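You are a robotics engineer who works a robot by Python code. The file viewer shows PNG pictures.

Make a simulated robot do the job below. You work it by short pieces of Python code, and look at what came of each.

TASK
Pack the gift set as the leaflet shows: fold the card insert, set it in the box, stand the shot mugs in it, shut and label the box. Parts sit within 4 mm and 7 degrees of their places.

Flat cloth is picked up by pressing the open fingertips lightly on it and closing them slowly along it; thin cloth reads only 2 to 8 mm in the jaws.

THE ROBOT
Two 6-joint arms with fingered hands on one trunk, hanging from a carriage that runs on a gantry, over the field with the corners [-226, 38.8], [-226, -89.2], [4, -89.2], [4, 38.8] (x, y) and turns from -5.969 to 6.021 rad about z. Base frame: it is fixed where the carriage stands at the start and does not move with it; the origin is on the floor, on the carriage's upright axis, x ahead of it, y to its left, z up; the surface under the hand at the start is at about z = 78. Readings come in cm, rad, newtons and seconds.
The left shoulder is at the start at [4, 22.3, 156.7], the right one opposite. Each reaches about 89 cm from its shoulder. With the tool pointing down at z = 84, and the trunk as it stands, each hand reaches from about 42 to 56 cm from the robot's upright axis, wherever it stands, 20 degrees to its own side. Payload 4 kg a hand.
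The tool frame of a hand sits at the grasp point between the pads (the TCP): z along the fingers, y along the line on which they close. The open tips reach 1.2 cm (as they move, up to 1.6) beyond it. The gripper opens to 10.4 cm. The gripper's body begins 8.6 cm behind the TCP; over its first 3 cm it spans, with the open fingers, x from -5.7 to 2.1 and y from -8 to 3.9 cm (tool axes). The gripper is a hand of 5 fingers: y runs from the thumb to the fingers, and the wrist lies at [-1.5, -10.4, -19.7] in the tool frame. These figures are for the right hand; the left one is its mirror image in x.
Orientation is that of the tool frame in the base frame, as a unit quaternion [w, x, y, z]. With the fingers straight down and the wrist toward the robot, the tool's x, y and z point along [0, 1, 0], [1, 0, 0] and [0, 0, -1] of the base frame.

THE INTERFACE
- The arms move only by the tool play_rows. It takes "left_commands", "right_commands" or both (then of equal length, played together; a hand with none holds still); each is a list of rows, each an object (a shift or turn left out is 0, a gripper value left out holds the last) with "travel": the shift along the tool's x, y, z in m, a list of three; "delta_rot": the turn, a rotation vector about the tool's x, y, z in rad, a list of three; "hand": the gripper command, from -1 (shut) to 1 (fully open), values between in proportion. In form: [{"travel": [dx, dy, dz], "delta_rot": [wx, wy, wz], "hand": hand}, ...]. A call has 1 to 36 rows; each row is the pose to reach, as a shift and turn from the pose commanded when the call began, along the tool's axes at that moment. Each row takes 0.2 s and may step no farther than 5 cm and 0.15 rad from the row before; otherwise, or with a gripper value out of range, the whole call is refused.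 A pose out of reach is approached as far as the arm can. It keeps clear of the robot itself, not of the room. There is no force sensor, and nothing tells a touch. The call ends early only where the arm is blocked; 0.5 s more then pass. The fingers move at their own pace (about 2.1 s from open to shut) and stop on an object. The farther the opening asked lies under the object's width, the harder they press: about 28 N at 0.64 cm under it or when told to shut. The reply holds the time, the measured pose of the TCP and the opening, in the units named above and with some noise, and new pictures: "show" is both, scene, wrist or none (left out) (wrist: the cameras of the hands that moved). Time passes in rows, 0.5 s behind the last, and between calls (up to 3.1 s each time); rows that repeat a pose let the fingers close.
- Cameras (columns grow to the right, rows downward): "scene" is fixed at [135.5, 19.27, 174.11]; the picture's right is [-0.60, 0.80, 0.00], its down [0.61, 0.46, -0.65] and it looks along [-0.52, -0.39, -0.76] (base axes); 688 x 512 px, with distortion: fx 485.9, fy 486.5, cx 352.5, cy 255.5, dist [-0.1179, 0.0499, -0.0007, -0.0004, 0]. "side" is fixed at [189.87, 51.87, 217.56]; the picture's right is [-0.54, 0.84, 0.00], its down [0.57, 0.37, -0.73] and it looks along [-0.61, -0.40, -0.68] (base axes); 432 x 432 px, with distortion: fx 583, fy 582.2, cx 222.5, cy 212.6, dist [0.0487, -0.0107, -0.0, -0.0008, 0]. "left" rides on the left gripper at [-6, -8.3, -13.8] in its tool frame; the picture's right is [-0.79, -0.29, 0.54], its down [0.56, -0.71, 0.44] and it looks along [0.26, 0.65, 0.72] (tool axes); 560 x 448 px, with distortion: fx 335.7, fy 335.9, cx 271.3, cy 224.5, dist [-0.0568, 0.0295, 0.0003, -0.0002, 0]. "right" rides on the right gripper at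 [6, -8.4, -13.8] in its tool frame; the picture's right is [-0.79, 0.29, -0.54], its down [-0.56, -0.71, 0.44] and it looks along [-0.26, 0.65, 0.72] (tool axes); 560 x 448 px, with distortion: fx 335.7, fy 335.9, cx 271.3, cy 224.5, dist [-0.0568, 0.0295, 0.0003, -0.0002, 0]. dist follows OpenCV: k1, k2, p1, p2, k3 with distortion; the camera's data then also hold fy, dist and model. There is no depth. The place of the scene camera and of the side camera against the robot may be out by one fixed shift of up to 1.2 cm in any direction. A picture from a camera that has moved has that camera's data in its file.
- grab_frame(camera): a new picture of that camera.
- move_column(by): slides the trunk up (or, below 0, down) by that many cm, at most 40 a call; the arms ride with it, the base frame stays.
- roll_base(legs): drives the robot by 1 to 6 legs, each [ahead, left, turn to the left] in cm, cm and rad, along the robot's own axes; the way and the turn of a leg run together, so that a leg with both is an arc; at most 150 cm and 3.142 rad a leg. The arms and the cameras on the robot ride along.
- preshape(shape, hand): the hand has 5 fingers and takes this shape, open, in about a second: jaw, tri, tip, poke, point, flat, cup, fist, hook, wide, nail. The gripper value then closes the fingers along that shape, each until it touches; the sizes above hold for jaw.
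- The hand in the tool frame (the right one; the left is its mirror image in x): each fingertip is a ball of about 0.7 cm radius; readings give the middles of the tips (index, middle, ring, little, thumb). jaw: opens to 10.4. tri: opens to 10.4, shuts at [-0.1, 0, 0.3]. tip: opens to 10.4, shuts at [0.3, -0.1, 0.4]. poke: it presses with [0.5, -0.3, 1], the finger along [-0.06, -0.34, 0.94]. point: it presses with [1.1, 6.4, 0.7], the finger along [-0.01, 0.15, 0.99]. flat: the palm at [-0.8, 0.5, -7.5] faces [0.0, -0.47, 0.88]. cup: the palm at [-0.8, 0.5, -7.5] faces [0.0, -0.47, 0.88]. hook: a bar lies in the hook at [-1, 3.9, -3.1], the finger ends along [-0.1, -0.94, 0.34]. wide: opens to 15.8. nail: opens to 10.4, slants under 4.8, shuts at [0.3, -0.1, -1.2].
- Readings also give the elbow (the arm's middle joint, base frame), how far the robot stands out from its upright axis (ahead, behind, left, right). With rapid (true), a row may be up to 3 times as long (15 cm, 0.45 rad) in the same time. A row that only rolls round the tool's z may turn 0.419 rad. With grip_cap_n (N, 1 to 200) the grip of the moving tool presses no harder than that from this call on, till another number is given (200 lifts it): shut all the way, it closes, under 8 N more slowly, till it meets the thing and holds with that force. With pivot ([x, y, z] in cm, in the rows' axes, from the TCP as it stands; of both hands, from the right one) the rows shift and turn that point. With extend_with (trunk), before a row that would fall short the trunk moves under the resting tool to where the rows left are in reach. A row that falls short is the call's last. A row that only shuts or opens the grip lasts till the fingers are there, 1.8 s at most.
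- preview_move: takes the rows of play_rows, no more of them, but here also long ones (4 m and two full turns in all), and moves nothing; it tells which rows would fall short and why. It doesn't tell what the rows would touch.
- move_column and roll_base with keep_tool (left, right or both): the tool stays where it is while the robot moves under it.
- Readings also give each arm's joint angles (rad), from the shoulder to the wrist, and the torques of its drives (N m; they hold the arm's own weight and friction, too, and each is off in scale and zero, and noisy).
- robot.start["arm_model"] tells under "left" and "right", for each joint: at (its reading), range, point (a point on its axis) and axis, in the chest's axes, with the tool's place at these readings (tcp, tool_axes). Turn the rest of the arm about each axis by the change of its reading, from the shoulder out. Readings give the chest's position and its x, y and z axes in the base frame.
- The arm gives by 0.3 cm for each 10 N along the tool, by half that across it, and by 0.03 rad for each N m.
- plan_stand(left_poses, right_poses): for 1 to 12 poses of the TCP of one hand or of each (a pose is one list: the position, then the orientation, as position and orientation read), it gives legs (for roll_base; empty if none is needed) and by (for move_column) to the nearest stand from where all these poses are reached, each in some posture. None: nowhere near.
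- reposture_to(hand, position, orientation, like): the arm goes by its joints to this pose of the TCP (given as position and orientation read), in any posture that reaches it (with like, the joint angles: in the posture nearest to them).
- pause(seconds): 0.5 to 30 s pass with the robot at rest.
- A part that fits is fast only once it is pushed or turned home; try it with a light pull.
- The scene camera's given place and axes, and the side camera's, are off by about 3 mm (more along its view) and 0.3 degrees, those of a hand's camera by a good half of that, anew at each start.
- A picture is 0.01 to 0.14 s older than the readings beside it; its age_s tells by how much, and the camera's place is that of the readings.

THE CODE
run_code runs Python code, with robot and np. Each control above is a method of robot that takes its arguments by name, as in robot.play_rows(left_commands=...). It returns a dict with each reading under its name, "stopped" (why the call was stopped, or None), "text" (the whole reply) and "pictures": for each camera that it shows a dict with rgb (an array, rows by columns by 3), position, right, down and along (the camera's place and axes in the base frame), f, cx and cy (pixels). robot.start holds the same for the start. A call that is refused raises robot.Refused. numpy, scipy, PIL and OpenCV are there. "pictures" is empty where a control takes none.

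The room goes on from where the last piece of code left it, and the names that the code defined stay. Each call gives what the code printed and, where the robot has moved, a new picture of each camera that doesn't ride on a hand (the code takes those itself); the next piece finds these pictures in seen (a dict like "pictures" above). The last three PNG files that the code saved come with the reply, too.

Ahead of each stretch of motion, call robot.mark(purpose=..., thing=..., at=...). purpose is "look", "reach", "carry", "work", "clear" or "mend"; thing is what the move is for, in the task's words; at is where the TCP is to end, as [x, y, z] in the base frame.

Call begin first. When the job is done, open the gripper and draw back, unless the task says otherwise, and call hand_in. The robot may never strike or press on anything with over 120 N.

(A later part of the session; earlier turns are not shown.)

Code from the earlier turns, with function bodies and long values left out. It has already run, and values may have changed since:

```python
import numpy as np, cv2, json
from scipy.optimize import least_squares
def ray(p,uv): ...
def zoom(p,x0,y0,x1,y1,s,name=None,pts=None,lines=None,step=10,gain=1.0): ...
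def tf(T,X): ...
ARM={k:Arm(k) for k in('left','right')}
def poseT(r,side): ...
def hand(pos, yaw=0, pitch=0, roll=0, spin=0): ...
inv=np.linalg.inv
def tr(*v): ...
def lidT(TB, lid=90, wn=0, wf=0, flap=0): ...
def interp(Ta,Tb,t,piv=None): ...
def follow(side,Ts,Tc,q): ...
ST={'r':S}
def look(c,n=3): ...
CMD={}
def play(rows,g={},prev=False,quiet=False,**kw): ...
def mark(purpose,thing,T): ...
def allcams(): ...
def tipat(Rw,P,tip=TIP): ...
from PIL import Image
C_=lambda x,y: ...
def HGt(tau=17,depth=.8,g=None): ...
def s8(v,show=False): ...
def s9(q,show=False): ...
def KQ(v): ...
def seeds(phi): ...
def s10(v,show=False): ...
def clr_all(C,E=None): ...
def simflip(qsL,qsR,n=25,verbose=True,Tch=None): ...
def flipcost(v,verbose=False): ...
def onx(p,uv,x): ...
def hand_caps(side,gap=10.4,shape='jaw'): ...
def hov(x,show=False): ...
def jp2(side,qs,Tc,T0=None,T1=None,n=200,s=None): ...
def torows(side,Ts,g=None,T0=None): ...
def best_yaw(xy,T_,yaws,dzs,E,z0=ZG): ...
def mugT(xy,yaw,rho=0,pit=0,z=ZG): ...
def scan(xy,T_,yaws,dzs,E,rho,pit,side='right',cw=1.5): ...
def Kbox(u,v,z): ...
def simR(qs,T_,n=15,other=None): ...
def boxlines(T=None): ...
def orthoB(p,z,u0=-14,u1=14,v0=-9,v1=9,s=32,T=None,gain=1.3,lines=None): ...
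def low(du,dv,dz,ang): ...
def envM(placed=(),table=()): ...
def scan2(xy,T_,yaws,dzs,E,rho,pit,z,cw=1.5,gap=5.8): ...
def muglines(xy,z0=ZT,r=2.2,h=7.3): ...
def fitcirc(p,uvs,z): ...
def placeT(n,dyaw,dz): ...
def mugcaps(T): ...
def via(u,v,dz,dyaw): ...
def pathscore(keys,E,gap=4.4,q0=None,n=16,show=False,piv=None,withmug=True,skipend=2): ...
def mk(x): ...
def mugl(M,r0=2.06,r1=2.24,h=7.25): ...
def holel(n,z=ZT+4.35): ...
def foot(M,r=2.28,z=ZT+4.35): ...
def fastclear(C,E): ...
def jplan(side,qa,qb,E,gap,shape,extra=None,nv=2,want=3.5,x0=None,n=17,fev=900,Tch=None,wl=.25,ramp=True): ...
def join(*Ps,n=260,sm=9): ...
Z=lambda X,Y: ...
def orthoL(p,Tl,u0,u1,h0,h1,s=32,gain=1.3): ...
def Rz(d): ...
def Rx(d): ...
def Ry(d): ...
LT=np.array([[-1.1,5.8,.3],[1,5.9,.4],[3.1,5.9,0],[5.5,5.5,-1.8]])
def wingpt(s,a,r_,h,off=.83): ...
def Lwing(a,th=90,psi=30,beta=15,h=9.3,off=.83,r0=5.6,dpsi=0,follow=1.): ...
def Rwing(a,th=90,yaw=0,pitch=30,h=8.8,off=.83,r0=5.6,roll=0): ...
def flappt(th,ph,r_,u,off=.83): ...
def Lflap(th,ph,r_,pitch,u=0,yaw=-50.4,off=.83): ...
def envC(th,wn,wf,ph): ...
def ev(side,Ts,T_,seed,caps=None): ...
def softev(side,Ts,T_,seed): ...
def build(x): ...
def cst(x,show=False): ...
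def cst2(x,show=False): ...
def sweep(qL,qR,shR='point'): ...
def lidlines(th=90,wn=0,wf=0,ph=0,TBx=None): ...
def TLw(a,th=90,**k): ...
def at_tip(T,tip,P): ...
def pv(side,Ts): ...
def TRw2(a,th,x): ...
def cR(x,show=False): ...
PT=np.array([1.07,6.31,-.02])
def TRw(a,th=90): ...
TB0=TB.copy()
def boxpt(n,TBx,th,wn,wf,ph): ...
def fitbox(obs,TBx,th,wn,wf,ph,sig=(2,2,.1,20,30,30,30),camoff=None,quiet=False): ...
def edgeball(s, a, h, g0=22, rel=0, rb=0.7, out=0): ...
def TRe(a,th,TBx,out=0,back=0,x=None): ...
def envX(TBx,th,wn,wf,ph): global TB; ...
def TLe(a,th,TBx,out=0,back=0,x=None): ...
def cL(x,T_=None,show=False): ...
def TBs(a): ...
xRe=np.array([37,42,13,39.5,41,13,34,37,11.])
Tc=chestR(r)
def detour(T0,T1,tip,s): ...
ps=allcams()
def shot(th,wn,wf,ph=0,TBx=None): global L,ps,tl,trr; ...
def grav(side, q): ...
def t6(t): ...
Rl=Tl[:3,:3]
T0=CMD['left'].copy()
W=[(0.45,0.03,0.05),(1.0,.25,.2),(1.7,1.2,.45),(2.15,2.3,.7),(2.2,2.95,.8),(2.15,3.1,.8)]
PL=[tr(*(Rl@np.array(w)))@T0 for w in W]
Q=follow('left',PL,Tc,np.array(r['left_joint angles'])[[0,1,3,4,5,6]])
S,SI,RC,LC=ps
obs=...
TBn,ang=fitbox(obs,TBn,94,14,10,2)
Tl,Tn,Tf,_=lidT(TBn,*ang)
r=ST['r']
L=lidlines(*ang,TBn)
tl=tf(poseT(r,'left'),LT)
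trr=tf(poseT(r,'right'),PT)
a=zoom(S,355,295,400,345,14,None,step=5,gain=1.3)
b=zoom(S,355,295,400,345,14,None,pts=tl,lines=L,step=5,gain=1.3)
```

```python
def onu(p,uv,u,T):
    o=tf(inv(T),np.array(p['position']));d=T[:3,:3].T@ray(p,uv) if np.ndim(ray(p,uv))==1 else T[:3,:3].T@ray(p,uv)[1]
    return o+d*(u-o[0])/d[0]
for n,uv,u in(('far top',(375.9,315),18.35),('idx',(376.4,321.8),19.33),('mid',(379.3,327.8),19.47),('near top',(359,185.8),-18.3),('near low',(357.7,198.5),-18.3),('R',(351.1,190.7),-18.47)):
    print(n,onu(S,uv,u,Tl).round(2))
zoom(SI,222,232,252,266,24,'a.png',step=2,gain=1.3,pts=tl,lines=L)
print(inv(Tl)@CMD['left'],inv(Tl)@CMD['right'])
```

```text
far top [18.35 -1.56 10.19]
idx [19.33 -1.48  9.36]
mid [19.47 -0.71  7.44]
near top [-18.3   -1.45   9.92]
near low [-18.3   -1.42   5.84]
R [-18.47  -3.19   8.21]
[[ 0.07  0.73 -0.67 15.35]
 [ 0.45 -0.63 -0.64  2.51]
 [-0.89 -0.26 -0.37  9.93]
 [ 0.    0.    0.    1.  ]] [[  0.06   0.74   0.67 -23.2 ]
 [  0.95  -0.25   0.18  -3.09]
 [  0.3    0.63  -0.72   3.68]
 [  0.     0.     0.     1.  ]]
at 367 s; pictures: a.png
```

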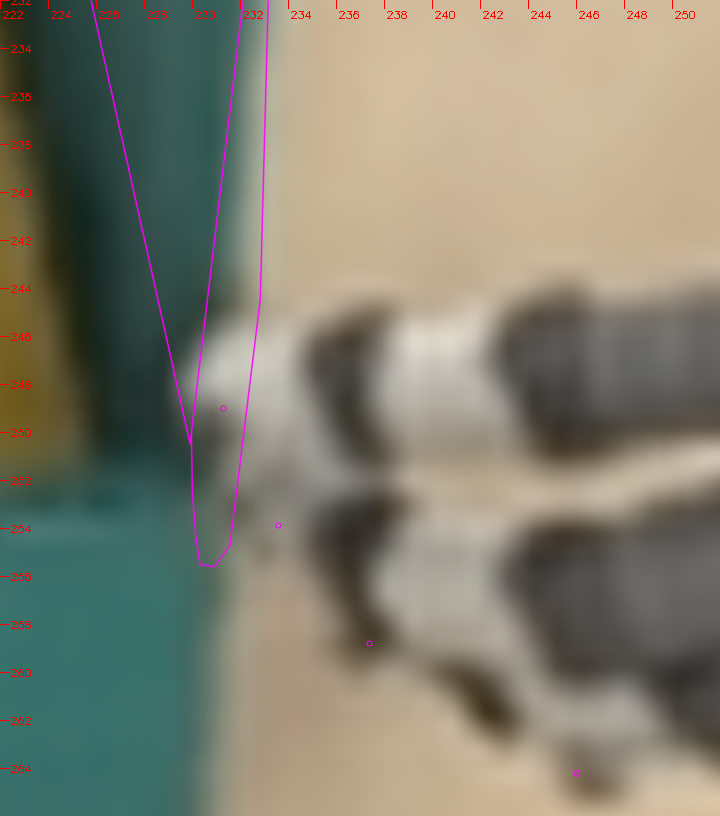

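```python
TB=TBn.copy();TH0=94.3
Tl0=lidT(TB,TH0)[0]
RL0=(inv(Tl0)@CMD['left'])[:3,:3]
def ball(s,a,h,g0,rb=.6,rel=0,out=0,back=0): return edgeball(s,a,h,g0=g0,rel=rel,rb=rb,out=out)+[0,back,0]
def TL2(a,th,TBx,out=0,back=0,x=(0,0,6,0,0,6,0,0,6)):
    x=np.array(x,float);t=np.clip((a-12)/70,0,1);s=np.clip((92-th)/32,0,1);p=x[0:3]*(1-t)+x[3:6]*t;p=p*(1-s)+x[6:9]*s
    R_=(Rx(p[1])@Rz(-p[0])@Ry(p[2]))[:3,:3]@RL0
    return lidT(TBx,th)[0]@tipat(R_,ball(1,a,7.35,38,rel=p[0]-x[0],out=out,back=back-.18),LT[1])
def TR2(a,th,TBx,out=0,back=0,x=None):
    x=xRe if x is None else x
    t=np.clip(a/97,0,1);s=np.clip((92-th)/32,0,1);p=x[0:3]*(1-t)+x[3:6]*t;p=p*(1-s)+x[6:9]*s
    return tipat(hand([0,0,0],yaw=p[0],pitch=p[1],roll=p[2])[:3,:3],tf(lidT(TBx,th)[0],ball(-1,a,8.1,18,out=out,back=back-.22)),PT)
def TBs2(f): return TB@tr(-.8*f,2.8*f,0)
qL=np.array(r['left_joint angles'])[[0,1,3,4,5,6]];qR=np.array(r['right_joint angles'])[[0,1,3,4,5,6]]
for nm,K in(('noslide',[(12,TH0,0),(30,TH0,0),(45,TH0,0),(60,TH0,0),(75,TH0,0),(97,TH0,0),(97,75,0),(97,60,0)]),('slide',[(12,TH0,0),(30,TH0,0.1),(45,TH0,0.2),(60,TH0,.4),(75,TH0,.6),(97,TH0,.8),(97,75,1),(97,60,1)])):
    print(nm);ql=qL;qr=qR
    for a,th,f in K:
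        X=TBs2(f);A_=TL2(a,th,X);B_=TR2(a,th,X);ql,e=ARM['left'].ik(inv(Tc)@A_,ql);qr,e2=ARM['right'].ik(inv(Tc)@B_,qr)
        E=envX(X,th,a,a,0)
        print(a,th,ql.round(2),round(e,2),qr.round(2),round(e2,2),'thumb',tf(inv(lidT(X,th)[0])@A_,[0,-6,.2]).round(1))
print(tf(inv(Tl0)@TL2(12.5,TH0,TB),LT).round(2),tf(inv(Tl0)@TR2(11.2,TH0,TB),PT))
```

```text
noslide
12 94.3 [ 0.95  0.42  0.8   1.23 -1.09  0.58] 0.0 [ 0.46 -0.1   1.6   1.05 -1.24 -0.73] 0.0 thumb [10.6  5.9 12.3]
30 94.3 [ 1.02  0.37  0.7   1.2  -1.06  0.55] 0.0 [ 0.53 -0.08  1.49  1.08 -1.22 -0.76] 0.0 thumb [ 9.8  3.8 12.3]
45 94.3 [ 1.04  0.34  0.68  1.17 -1.04  0.55] 0.0 [ 0.6  -0.08  1.39  1.09 -1.21 -0.8 ] 0.0 thumb [ 8.7  2.3 12.3]
60 94.3 [ 1.02  0.31  0.74  1.14 -1.03  0.6 ] 0.0 [ 0.66 -0.09  1.28  1.1  -1.19 -0.83] 0.0 thumb [ 7.2  1.1 12.3]
75 94.3 [ 0.97  0.29  0.83  1.09 -1.03  0.67] 0.0 [ 0.73 -0.1   1.17  1.11 -1.17 -0.88] 0.0 thumb [ 5.6  0.4 12.3]
97 94.3 [ 0.88  0.25  1.    1.02 -1.03  0.77] 0.01 [ 0.8  -0.13  1.03  1.1  -1.13 -0.93] 0.0 thumb [ 3.   0.2 12.3]
97 75 [ 1.26  0.15  0.41  0.7  -1.09  0.79] 0.55 [ 0.87 -0.12  0.86  1.11 -1.06 -1.02] 0.0 thumb [ 3.   0.2 12.3]
97 60 [ 1.22  0.08  0.53  0.43 -1.32  1.  ] 5.15 [ 0.9  -0.11  0.75  1.11 -0.99 -1.08] 0.0 thumb [ 3.   0.2 12.3]
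slide
12 94.3 [ 0.95  0.42  0.8   1.23 -1.09  0.58] 0.0 [ 0.46 -0.1   1.6   1.05 -1.24 -0.73] 0.0 thumb [10.6  5.9 12.3]
30 94.3 [ 1.    0.38  0.74  1.2  -1.07  0.57] 0.0 [ 0.52 -0.08  1.51  1.07 -1.22 -0.76] 0.0 thumb [ 9.8  3.8 12.3]
45 94.3 [ 0.99  0.35  0.76  1.17 -1.05  0.59] 0.0 [ 0.58 -0.08  1.42  1.08 -1.21 -0.78] 0.0 thumb [ 8.7  2.3 12.3]
60 94.3 [ 0.94  0.33  0.87  1.13 -1.05  0.67] 0.0 [ 0.62 -0.1   1.35  1.08 -1.2  -0.81] 0.0 thumb [ 7.2  1.1 12.3]
75 94.3 [ 0.88  0.31  0.99  1.08 -1.05  0.75] 0.0 [ 0.66 -0.12  1.28  1.07 -1.19 -0.83] 0.0 thumb [ 5.6  0.4 12.3]
97 94.3 [ 0.78  0.28  1.17  1.02 -1.06  0.85] 0.01 [ 0.71 -0.16  1.2   1.05 -1.16 -0.86] 0.0 thumb [ 3.   0.2 12.3]
97 75 [ 1.05  0.17  0.81  0.69 -1.25  0.92] 0.0 [ 0.73 -0.15  1.1   1.03 -1.11 -0.91] 0.0 thumb [ 3.   0.2 12.3]
97 60 [ 1.46  0.1   0.03  0.48 -1.11  0.85] 2.9 [ 0.75 -0.14  1.03  1.01 -1.05 -0.95] 0.0 thumb [ 3.   0.2 12.3]
[[18.86 -2.09  9.29]
 [18.8  -1.27  7.35]
 [19.03 -0.07  5.59]
 [19.96  2.4   4.12]] [-18.93  -1.33   8.1 ]
at 367 s; pictures: none, as the robot has not moved
```

```python
def TBs2(f): return TB@tr(-1.2*f,2.8*f,0)
KS=[(12,TH0,0),(30,TH0,0.05),(45,TH0,0.15),(60,TH0,.3),(75,TH0,.5),(97,TH0,.8),(97,85,.9),(97,75,1),(96,62,1)]
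def wingdist(P,a,s=1):
    # signed outside distance of a ball centre (lid frame) from wing face, and depth along the wing
    ar=np.radians(a);w=np.array([s*np.cos(ar),-np.sin(ar),0]);o=np.array([s*np.sin(ar),np.cos(ar),0]);d=P-np.array([s*11.28,0,0]);return d@o,d@w
def resL(y,show=False):
    x=np.r_[0,0,6,y];o=[];ql=qL
    for a,th,f in KS:
        X=TBs2(f);A_=TL2(a,th,X,x=x);ql,e=ARM['left'].ik(inv(Tc)@A_,ql,it=30);H=inv(lidT(X,th)[0])@A_
        tips=tf(H,LT);thb=tf(H,[0,-6,.2]);do,dw=wingdist(tips,a)
        m=ARM['left'].margin(ql)
        o+=[e*5,max(0,.55-ql[2])*8,max(0,1.25-thb[1])*3,max(0,.75-do[2])*2,max(0,.9-do[3])*2]
        di=np.hypot(max(0,dw[0]-7.2),max(0,abs(do[0])-.1));o+=[max(0,.55-di)*4,max(0,di-.8)*.7]
        if show:print(a,th,ql.round(2),round(e,2),'thumb',thb.round(1),'o',do.round(2),'w',dw.round(2),'h',tips[:,2].round(1),'margin',np.round(m,2))
    return np.r_[o,(y[:3]-[0,0,6])*.02,(y[3:]-y[:3])*.02]
f=least_squares(resL,np.array([5,0,2,5,-10,0.]),diff_step=None,x_scale=10,max_nfev=30);print(f.x.round(1),f.cost);xL2=np.r_[0,0,6,f.x];_=resL(f.x,True)
```

```text
[  5.  -0.   2.   5. -10.  -0.] 2.4891567712022495
12 94.3 [ 0.95  0.42  0.8   1.23 -1.09  0.58] 0.0 thumb [10.6  5.9 12.3] o [-0.4   0.38  1.6   4.22] w [7.85 7.62 7.6  7.99] h [9.3 7.4 5.6 4.1] margin 0.77
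30 94.3 [ 1.04  0.38  0.68  1.21 -1.08  0.5 ] 0.0 thumb [ 9.9  4.  12.1] o [-0.21  0.5   1.67  4.3 ] w [7.94 7.53 7.18 6.83] h [9.3 7.3 5.6 4.1] margin 0.64
45 94.3 [ 1.05  0.35  0.67  1.19 -1.07  0.49] 0.0 thumb [ 8.9  2.6 12. ] o [-0.04  0.56  1.64  4.12] w [7.97 7.42 6.82 5.87] h [9.3 7.4 5.6 4.2] margin 0.63
60 94.3 [ 1.01  0.33  0.75  1.16 -1.07  0.53] 0.0 thumb [ 7.5  1.6 11.9] o [0.13 0.61 1.53 3.73] w [7.97 7.31 6.48 4.97] h [9.3 7.4 5.6 4.2] margin 0.72
75 94.3 [ 0.94  0.31  0.89  1.12 -1.09  0.59] 0.01 thumb [ 5.9  1.  11.8] o [0.32 0.65 1.37 3.16] w [7.93 7.18 6.17 4.17] h [9.3 7.4 5.6 4.2] margin 0.71
97 94.3 [ 0.82  0.29  1.11  1.07 -1.11  0.71] 0.0 thumb [ 3.3  0.9 11.7] o [0.67 0.72 1.03 1.98] w [7.78 6.96 5.75 3.24] h [9.3 7.4 5.6 4.2] margin 0.69
97 85 [ 0.91  0.24  1.01  0.93 -1.18  0.75] 0.0 thumb [ 3.2  1.  11.3] o [0.65 0.72 1.05 2.01] w [7.7  6.96 5.82 3.36] h [9.3 7.3 5.6 4.1] margin 0.65
97 75 [ 1.01  0.2   0.85  0.81 -1.22  0.75] 0.01 thumb [ 3.2  1.2 10.8] o [0.61 0.72 1.08 2.07] w [7.6  6.96 5.91 3.54] h [9.4 7.4 5.5 3.9] margin 0.6
96 62 [ 1.21  0.15  0.47  0.66 -1.18  0.7 ] 0.29 thumb [ 3.3  1.4 10.1] o [0.56 0.72 1.14 2.2 ] w [7.46 6.97 6.06 3.82] h [9.4 7.3 5.5 3.7] margin 0.44
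at 367 s; pictures: none, as the robot has not moved
```

```python
for y in ([6,0,2,5,-18,0],[6,0,2,3,-18,-2],[6,0,2,6,-22,0]):
    print(y);_=resL(np.array(y,float),True)
```

```text
[6, 0, 2, 5, -18, 0]
12 94.3 [ 0.95  0.42  0.8   1.23 -1.09  0.58] 0.0 thumb [10.6  5.9 12.3] o [-0.4   0.38  1.6   4.22] w [7.85 7.62 7.6  7.99] h [9.3 7.4 5.6 4.1] margin 0.77
30 94.3 [ 1.05  0.38  0.66  1.21 -1.08  0.49] 0.01 thumb [10.   4.  12.1] o [-0.21  0.49  1.67  4.3 ] w [7.94 7.53 7.19 6.85] h [9.3 7.4 5.6 4.1] margin 0.62
45 94.3 [ 1.07  0.35  0.63  1.2  -1.08  0.47] 0.0 thumb [ 8.9  2.7 12. ] o [-0.04  0.56  1.64  4.13] w [7.97 7.43 6.84 5.9 ] h [9.3 7.3 5.6 4.2] margin 0.6
60 94.3 [ 1.03  0.33  0.72  1.17 -1.08  0.5 ] 0.0 thumb [ 7.6  1.7 11.9] o [0.12 0.61 1.54 3.76] w [7.97 7.32 6.5  5.01] h [9.3 7.3 5.6 4.2] margin 0.68
75 94.3 [ 0.96  0.31  0.86  1.14 -1.1   0.56] 0.01 thumb [ 6.   1.1 11.8] o [0.31 0.65 1.39 3.21] w [7.93 7.19 6.19 4.22] h [9.3 7.4 5.6 4.2] margin 0.71
97 94.3 [ 0.83  0.29  1.09  1.09 -1.12  0.68] 0.0 thumb [ 3.4  1.  11.7] o [0.66 0.72 1.05 2.04] w [7.79 6.97 5.77 3.28] h [9.3 7.3 5.6 4.2] margin 0.7
97 85 [ 0.9   0.25  1.    0.97 -1.16  0.71] 0.0 thumb [ 3.3  1.2 11.1] o [0.63 0.72 1.07 2.08] w [7.65 6.97 5.89 3.49] h [9.3 7.3 5.5 4. ] margin 0.66
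97 75 [ 0.96  0.22  0.89  0.89 -1.17  0.71] 0.0 thumb [ 3.3  1.5 10.2] o [0.59 0.72 1.11 2.13] w [7.45 6.96 6.06 3.82] h [9.4 7.4 5.5 3.7] margin 0.62
96 62 [ 1.08  0.18  0.66  0.79 -1.15  0.66] 0.0 thumb [3.3 1.7 9. ] o [0.53 0.72 1.16 2.25] w [7.2  6.97 6.32 4.32] h [9.4 7.4 5.4 3.4] margin 0.58
[6, 0, 2, 3, -18, -2]
12 94.3 [ 0.95  0.42  0.8   1.23 -1.09  0.58] 0.0 thumb [10.6  5.9 12.3] o [-0.4   0.38  1.6   4.22] w [7.85 7.62 7.6  7.99] h [9.3 7.4 5.6 4.1] margin 0.77
30 94.3 [ 1.05  0.38  0.66  1.21 -1.08  0.49] 0.01 thumb [10.   4.  12.1] o [-0.21  0.49  1.67  4.3 ] w [7.94 7.53 7.19 6.85] h [9.3 7.4 5.6 4.1] margin 0.62
45 94.3 [ 1.07  0.35  0.63  1.2  -1.08  0.47] 0.0 thumb [ 8.9  2.7 12. ] o [-0.04  0.56  1.64  4.13] w [7.97 7.43 6.84 5.9 ] h [9.3 7.3 5.6 4.2] margin 0.6
60 94.3 [ 1.03  0.33  0.72  1.17 -1.08  0.5 ] 0.0 thumb [ 7.6  1.7 11.9] o [0.12 0.61 1.54 3.76] w [7.97 7.32 6.5  5.01] h [9.3 7.3 5.6 4.2] margin 0.68
75 94.3 [ 0.96  0.31  0.86  1.14 -1.1   0.56] 0.01 thumb [ 6.   1.1 11.8] o [0.31 0.65 1.39 3.21] w [7.93 7.19 6.19 4.22] h [9.3 7.4 5.6 4.2] margin 0.71
97 94.3 [ 0.83  0.29  1.09  1.09 -1.12  0.68] 0.0 thumb [ 3.4  1.  11.7] o [0.66 0.72 1.05 2.04] w [7.79 6.97 5.77 3.28] h [9.3 7.3 5.6 4.2] margin 0.7
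97 85 [ 0.89  0.25  1.02  0.96 -1.16  0.72] 0.0 thumb [ 3.3  1.2 11. ] o [0.62 0.72 1.08 2.07] w [7.65 6.96 5.88 3.47] h [9.3 7.4 5.5 4. ] margin 0.65
97 75 [ 0.93  0.21  0.94  0.85 -1.16  0.73] 0.0 thumb [ 3.   1.4 10. ] o [0.57 0.72 1.12 2.12] w [7.44 6.95 6.04 3.78] h [9.4 7.4 5.5 3.7] margin 0.61
96 62 [ 1.02  0.16  0.77  0.73 -1.15  0.72] 0.01 thumb [2.9 1.4 8.8] o [0.49 0.72 1.18 2.23] w [7.18 6.95 6.28 4.24] h [9.4 7.4 5.4 3.4] margin 0.57
[6, 0, 2, 6, -22, 0]
12 94.3 [ 0.95  0.42  0.8   1.23 -1.09  0.58] 0.0 thumb [10.6  5.9 12.3] o [-0.4   0.38  1.6   4.22] w [7.85 7.62 7.6  7.99] h [9.3 7.4 5.6 4.1] margin 0.77
30 94.3 [ 1.05  0.38  0.66  1.21 -1.08  0.49] 0.01 thumb [10.   4.  12.1] o [-0.21  0.49  1.67  4.3 ] w [7.94 7.53 7.19 6.85] h [9.3 7.4 5.6 4.1] margin 0.62
45 94.3 [ 1.07  0.35  0.63  1.2  -1.08  0.47] 0.0 thumb [ 8.9  2.7 12. ] o [-0.04  0.56  1.64  4.13] w [7.97 7.43 6.84 5.9 ] h [9.3 7.3 5.6 4.2] margin 0.6
60 94.3 [ 1.03  0.33  0.72  1.17 -1.08  0.5 ] 0.0 thumb [ 7.6  1.7 11.9] o [0.12 0.61 1.54 3.76] w [7.97 7.32 6.5  5.01] h [9.3 7.3 5.6 4.2] margin 0.68
75 94.3 [ 0.96  0.31  0.86  1.14 -1.1   0.56] 0.01 thumb [ 6.   1.1 11.8] o [0.31 0.65 1.39 3.21] w [7.93 7.19 6.19 4.22] h [9.3 7.4 5.6 4.2] margin 0.71
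97 94.3 [ 0.83  0.29  1.09  1.09 -1.12  0.68] 0.0 thumb [ 3.4  1.  11.7] o [0.66 0.72 1.05 2.04] w [7.79 6.97 5.77 3.28] h [9.3 7.3 5.6 4.2] margin 0.7
97 85 [ 0.89  0.26  1.    0.99 -1.15  0.69] 0.0 thumb [ 3.4  1.3 11. ] o [0.62 0.72 1.08 2.1 ] w [7.62 6.97 5.92 3.55] h [9.3 7.4 5.5 3.9] margin 0.66
97 75 [ 0.94  0.23  0.9   0.93 -1.15  0.67] 0.0 thumb [3.3 1.7 9.8] o [0.57 0.72 1.13 2.18] w [7.38 6.97 6.14 3.97] h [9.4 7.4 5.4 3.6] margin 0.63
96 62 [ 1.04  0.2   0.7   0.87 -1.12  0.61] 0.01 thumb [3.4 1.9 8.3] o [0.5  0.72 1.2  2.34] w [7.07 6.98 6.46 4.62] h [9.4 7.4 5.3 3.2] margin 0.6
at 367 s; pictures: none, as the robot has not moved
```

```python
xL2=np.array([0,0,6,6,0,2,4,-19,-1.])
Rl=Tl0[:3,:3];Rc=TR2(11.2,TH0,TB);Lc=TL2(12.5,TH0,TB,x=xL2)
def sh(T,du,dy,dh=0):return tr(*(Rl@np.array([du,dy,dh])))@T
PR=[interp(CMD['right'],sh(Rc,-.5,-1.6),.6),sh(Rc,-.55,-1.3),sh(Rc,-.65,-.5),sh(Rc,-.5,0),sh(Rc,-.25,0),sh(Rc,0,0),sh(Rc,.14,-.12)]
Ls=sh(Lc,.42,0)
PL=[interp(CMD['left'],Ls,t) for t in(.2,.5,.8,1)]+[sh(Lc,.22,0),Lc,sh(Lc,-.14,-.12)]
mark('mend','box wings',PL[-1])
r=play({'left':PL,'right':PR})
shot(TH0,14,14,2.7)
print(r['left_fingertips'],r['right_fingertips'],r['left_joint torques'],r['right_joint torques'])
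```

```text
t 369.1 stopped None base [3.5, -11.78, -0.369] chest [3.7, -12.01, 119.94]
left [86.67, -7.77, 96.54] [0.34, 0.5, 0.614, -0.508] gap 9.6 q [ 0.94  0.41  0.84  1.22 -1.08  0.6 ]
right [60.25, -35.73, 90.06] [0.065, 0.447, 0.812, 0.368] gap 0.0 q [ 0.45 -0.1   1.61  1.05 -1.23 -0.73]
left meas-cmd [-0.1  -0.02  0.02] [ 0.15 -0.21  0.26]
right meas-cmd [-0.15  0.01 -0.14] [ 0.21 -0.4  -0.03]
tips in lid [18.75 -2.15  9.31] [-18.87  -1.28   7.94]
[[-1.09, 5.88, 0.24], [1.01, 6.01, 0.4], [3.03, 5.95, -0.06], [5.5, 5.4, -1.82], [0.02, -6.02, 0.01]] [[1.11, 6.3, 0.08], [-0.95, -0.8, -5.7], [-2.64, -1.01, -6.25], [-4.24, -1.1, -6.73], [1.8, 3.06, -2.69]] [19.57, 3.61, 1.56, 8.46, 0.53, -0.17, 0.0] [17.18, -2.82, -0.46, 9.06, 0.67, 0.54, 0.12]
at 374 s; pictures: scene, side, a.png, b.png, c.png
```

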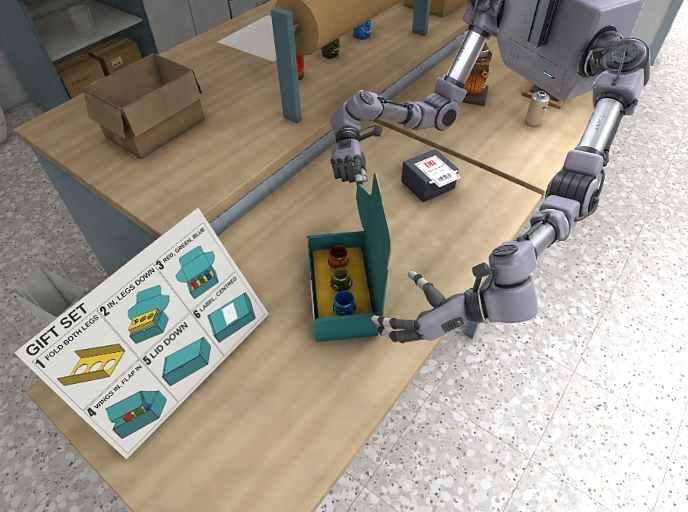

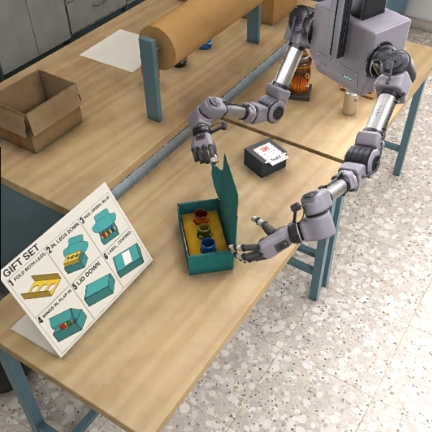

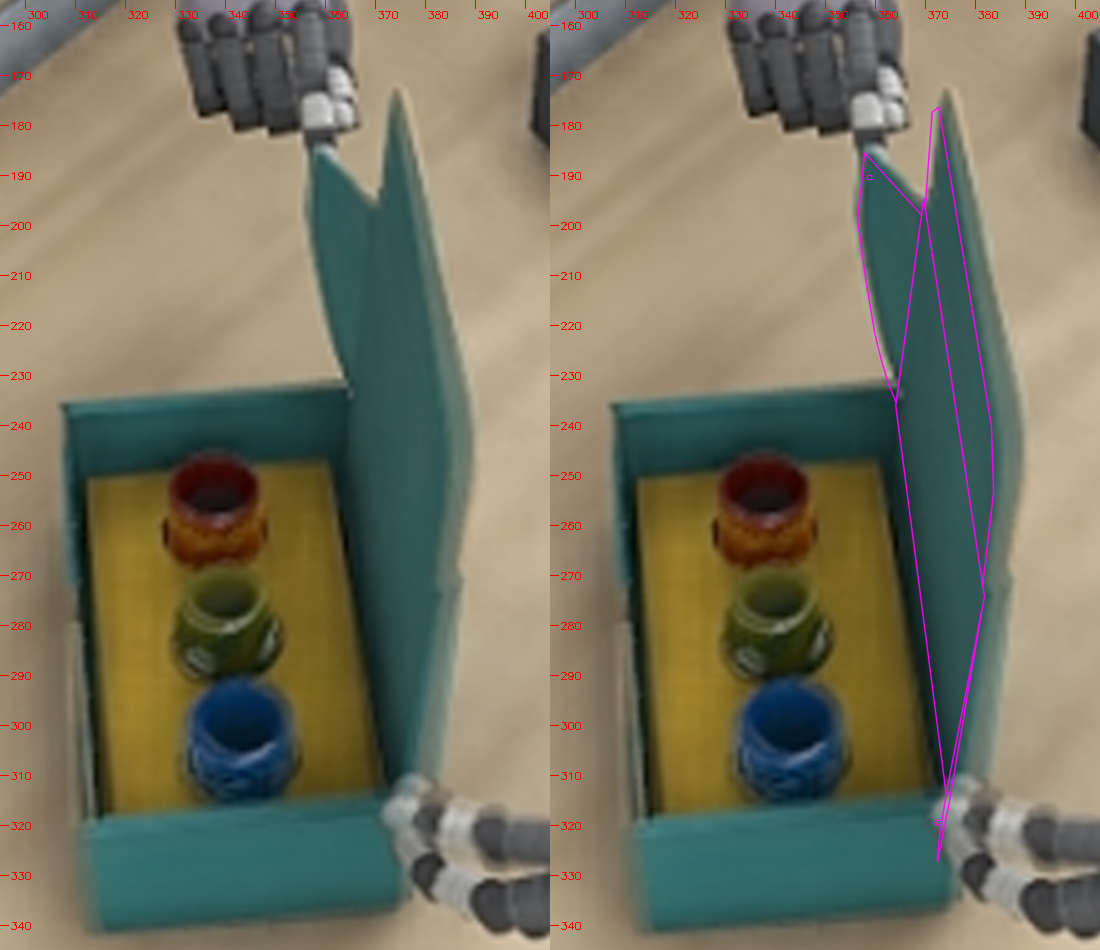

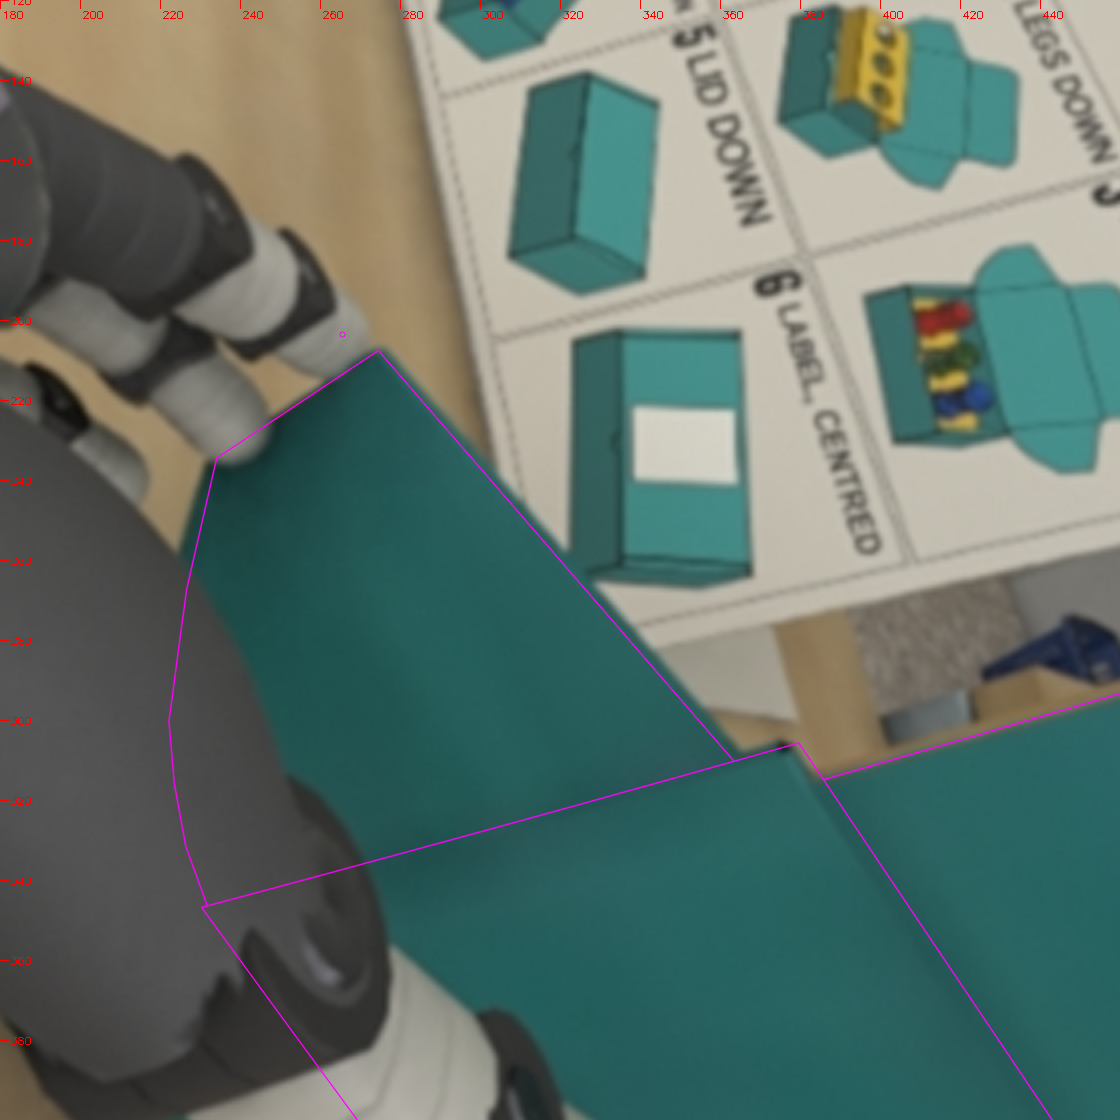

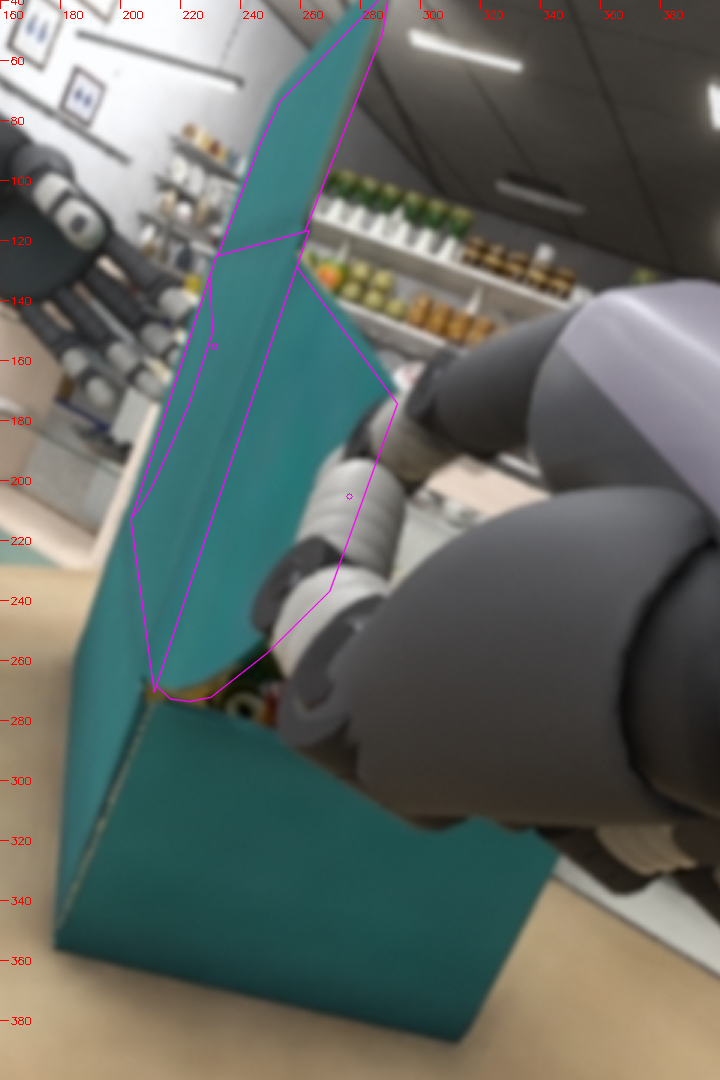

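```python
g=robot.grab_frame(camera='scene');print({k:v for k,v in g.items() if k not in('pictures','text')})
shot(TH0,14,14,2.7)
```

```text
{'stopped': None, 'taken': ''}
tips in lid [18.75 -2.15  9.31] [-18.87  -1.28   7.94]
at 381 s; pictures: a.png, b.png, c.png
```

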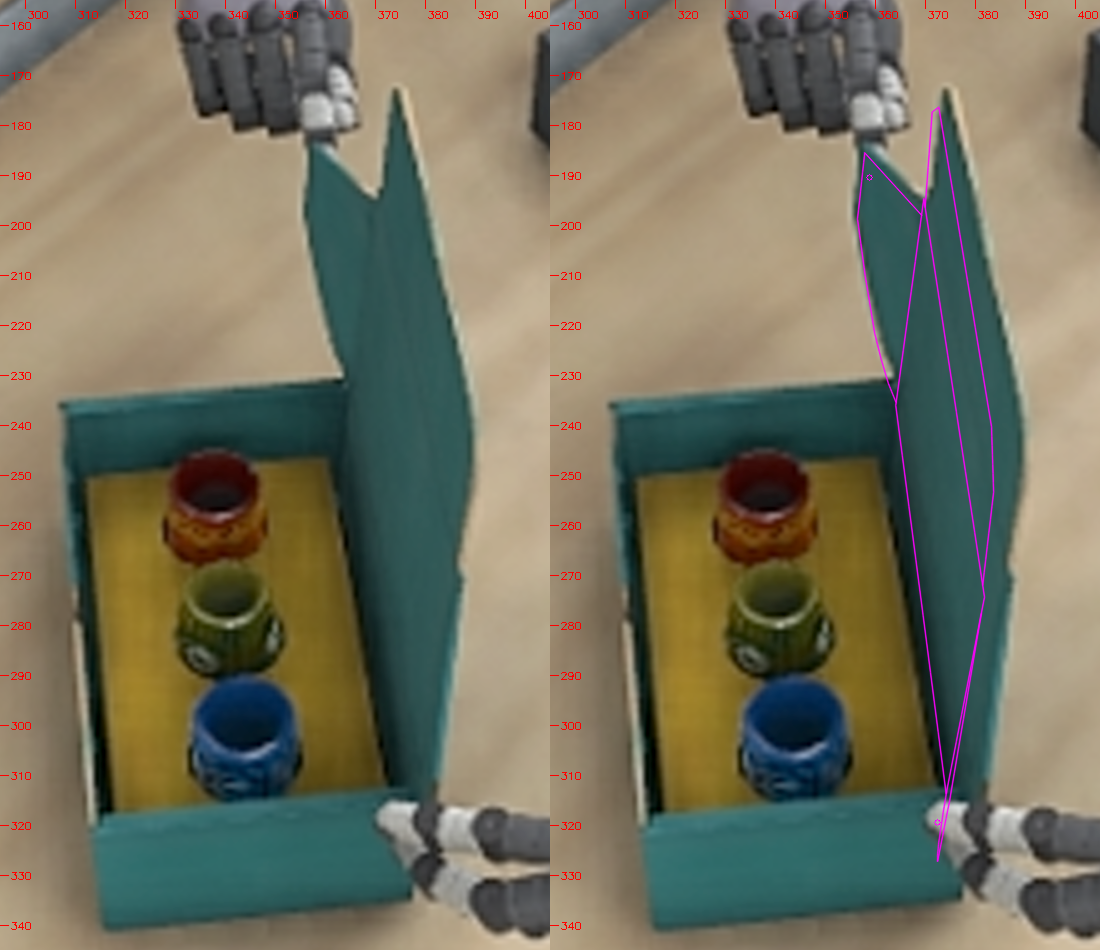

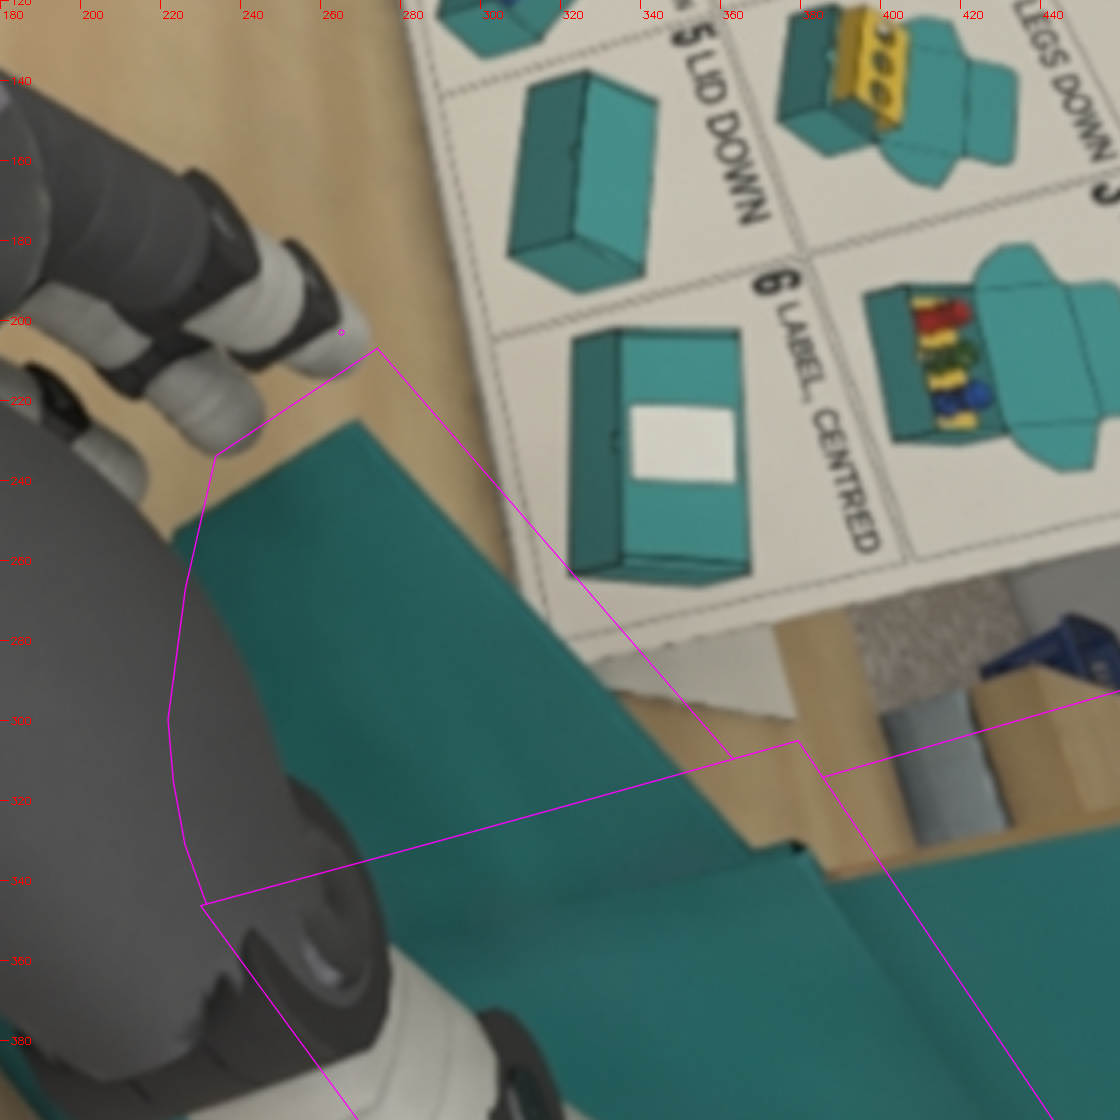

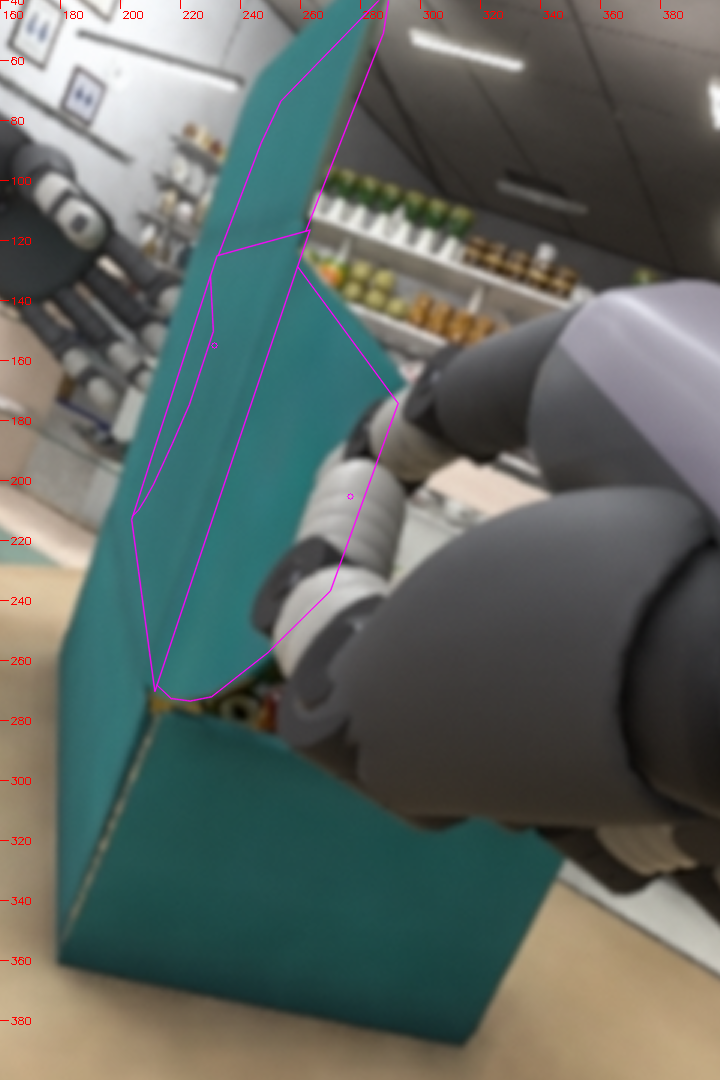

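```python
fr_=[]
for i in range(40):
    g=robot.grab_frame(camera='left');fr_.append(g['pictures']['left']['rgb'].astype(float))
A_=np.array([f[150:240,200:280].mean(2) for f in fr_]);M_=np.median(A_,0)
print(np.abs(A_-M_).mean((1,2)).round(1));print(g['text'][:300])
```

```text
[ 4.2  6.9  2.7  2.1  2.7  4.6  0.7  6.3  2.3  2.2  1.8  2.2  5.8  2.3  3.4  0.7  0.9  1.3  4.4  6.9  1.7  1.5  4.5  5.4  3.5  2.6  0.6  1.2  8.6
  1.1 10.6  3.6  1.1  2.8  2.1  3.8  2.3  7.   1.1  3.2]
taken
at 394 s; pictures: none, as the robot has not moved
```

```python
B_=(A_-A_.mean((1,2),keepdims=True))/A_.std((1,2),keepdims=True);M_=np.median(B_,0)
print(np.abs(B_-M_).mean((1,2)).round(2))
i=int(np.abs(B_-M_).mean((1,2)).argmax())
Image.fromarray(np.hstack([cv2.resize(fr_[k][130:280,170:300].astype(np.uint8),None,fx=4,fy=4,interpolation=cv2.INTER_CUBIC) for k in(0,i)])).save('a.png')
ps=allcams();S,SI,RC,LC=ps
zoom(S,295,165,400,350,6,'b.png',step=5,gain=1.2)
zoom(RC,130,0,400,448,2.6,'c.png',step=20,gain=1.2)
```

```text
[0.02 0.02 0.02 0.01 0.01 0.02 0.01 0.01 0.02 0.01 0.02 0.01 0.01 0.01 0.02 0.01 0.01 0.01 0.01 0.02 0.01 0.01 0.01 0.02 0.02 0.01 0.01 0.01 0.01
 0.01 0.02 0.02 0.01 0.01 0.01 0.02 0.02 0.01 0.01 0.02]
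at 399 s; pictures: a.png, b.png, c.png
```

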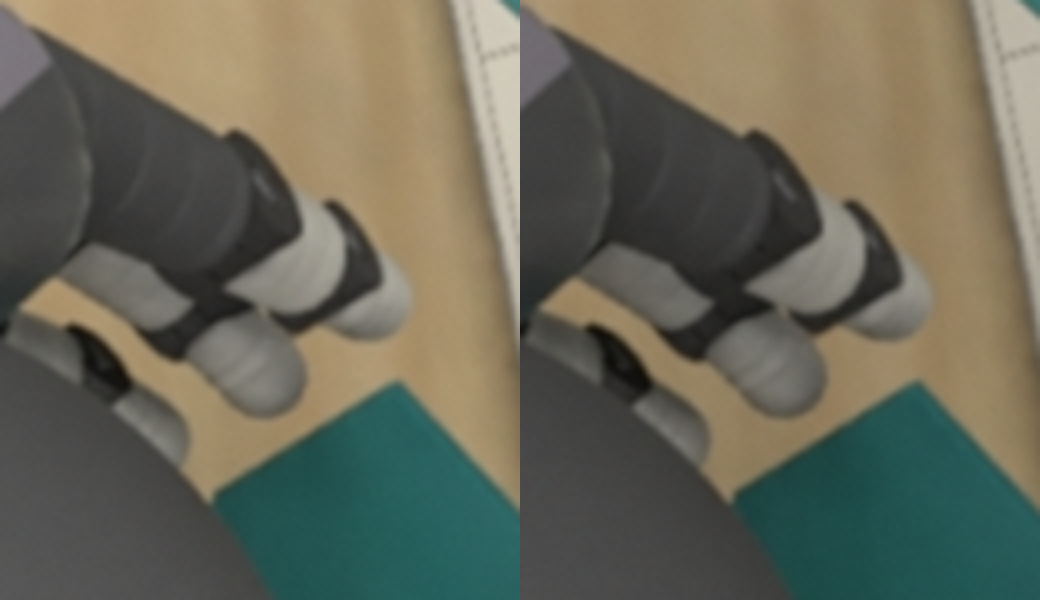

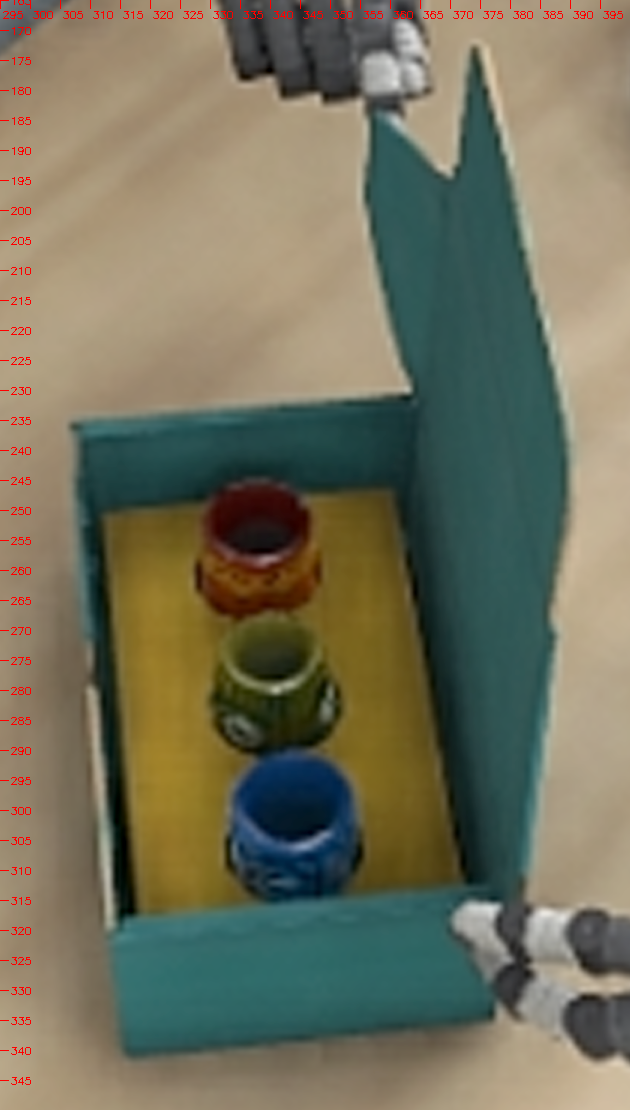

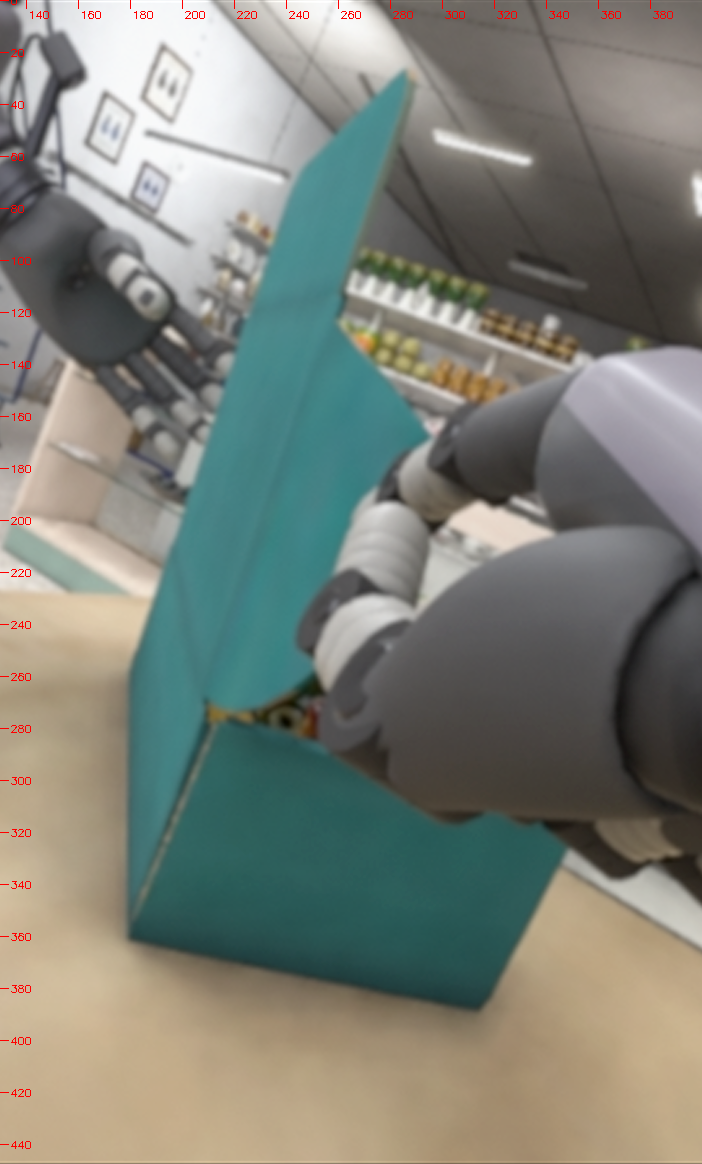

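```python
S=ps[0]=look('scene',8)
a=zoom(S,345,170,385,210,17,None,step=5,gain=1.2);b=zoom(S,362,300,402,340,17,None,step=5,gain=1.3);Image.fromarray(np.hstack([a,b])).save('a.png')
zoom(LC,140,180,420,400,4,'b.png',step=10,gain=1.3)
zoom(RC,240,110,320,230,8,'c.png',step=5)
```

```text
at 402 s; pictures: a.png, b.png, c.png
```

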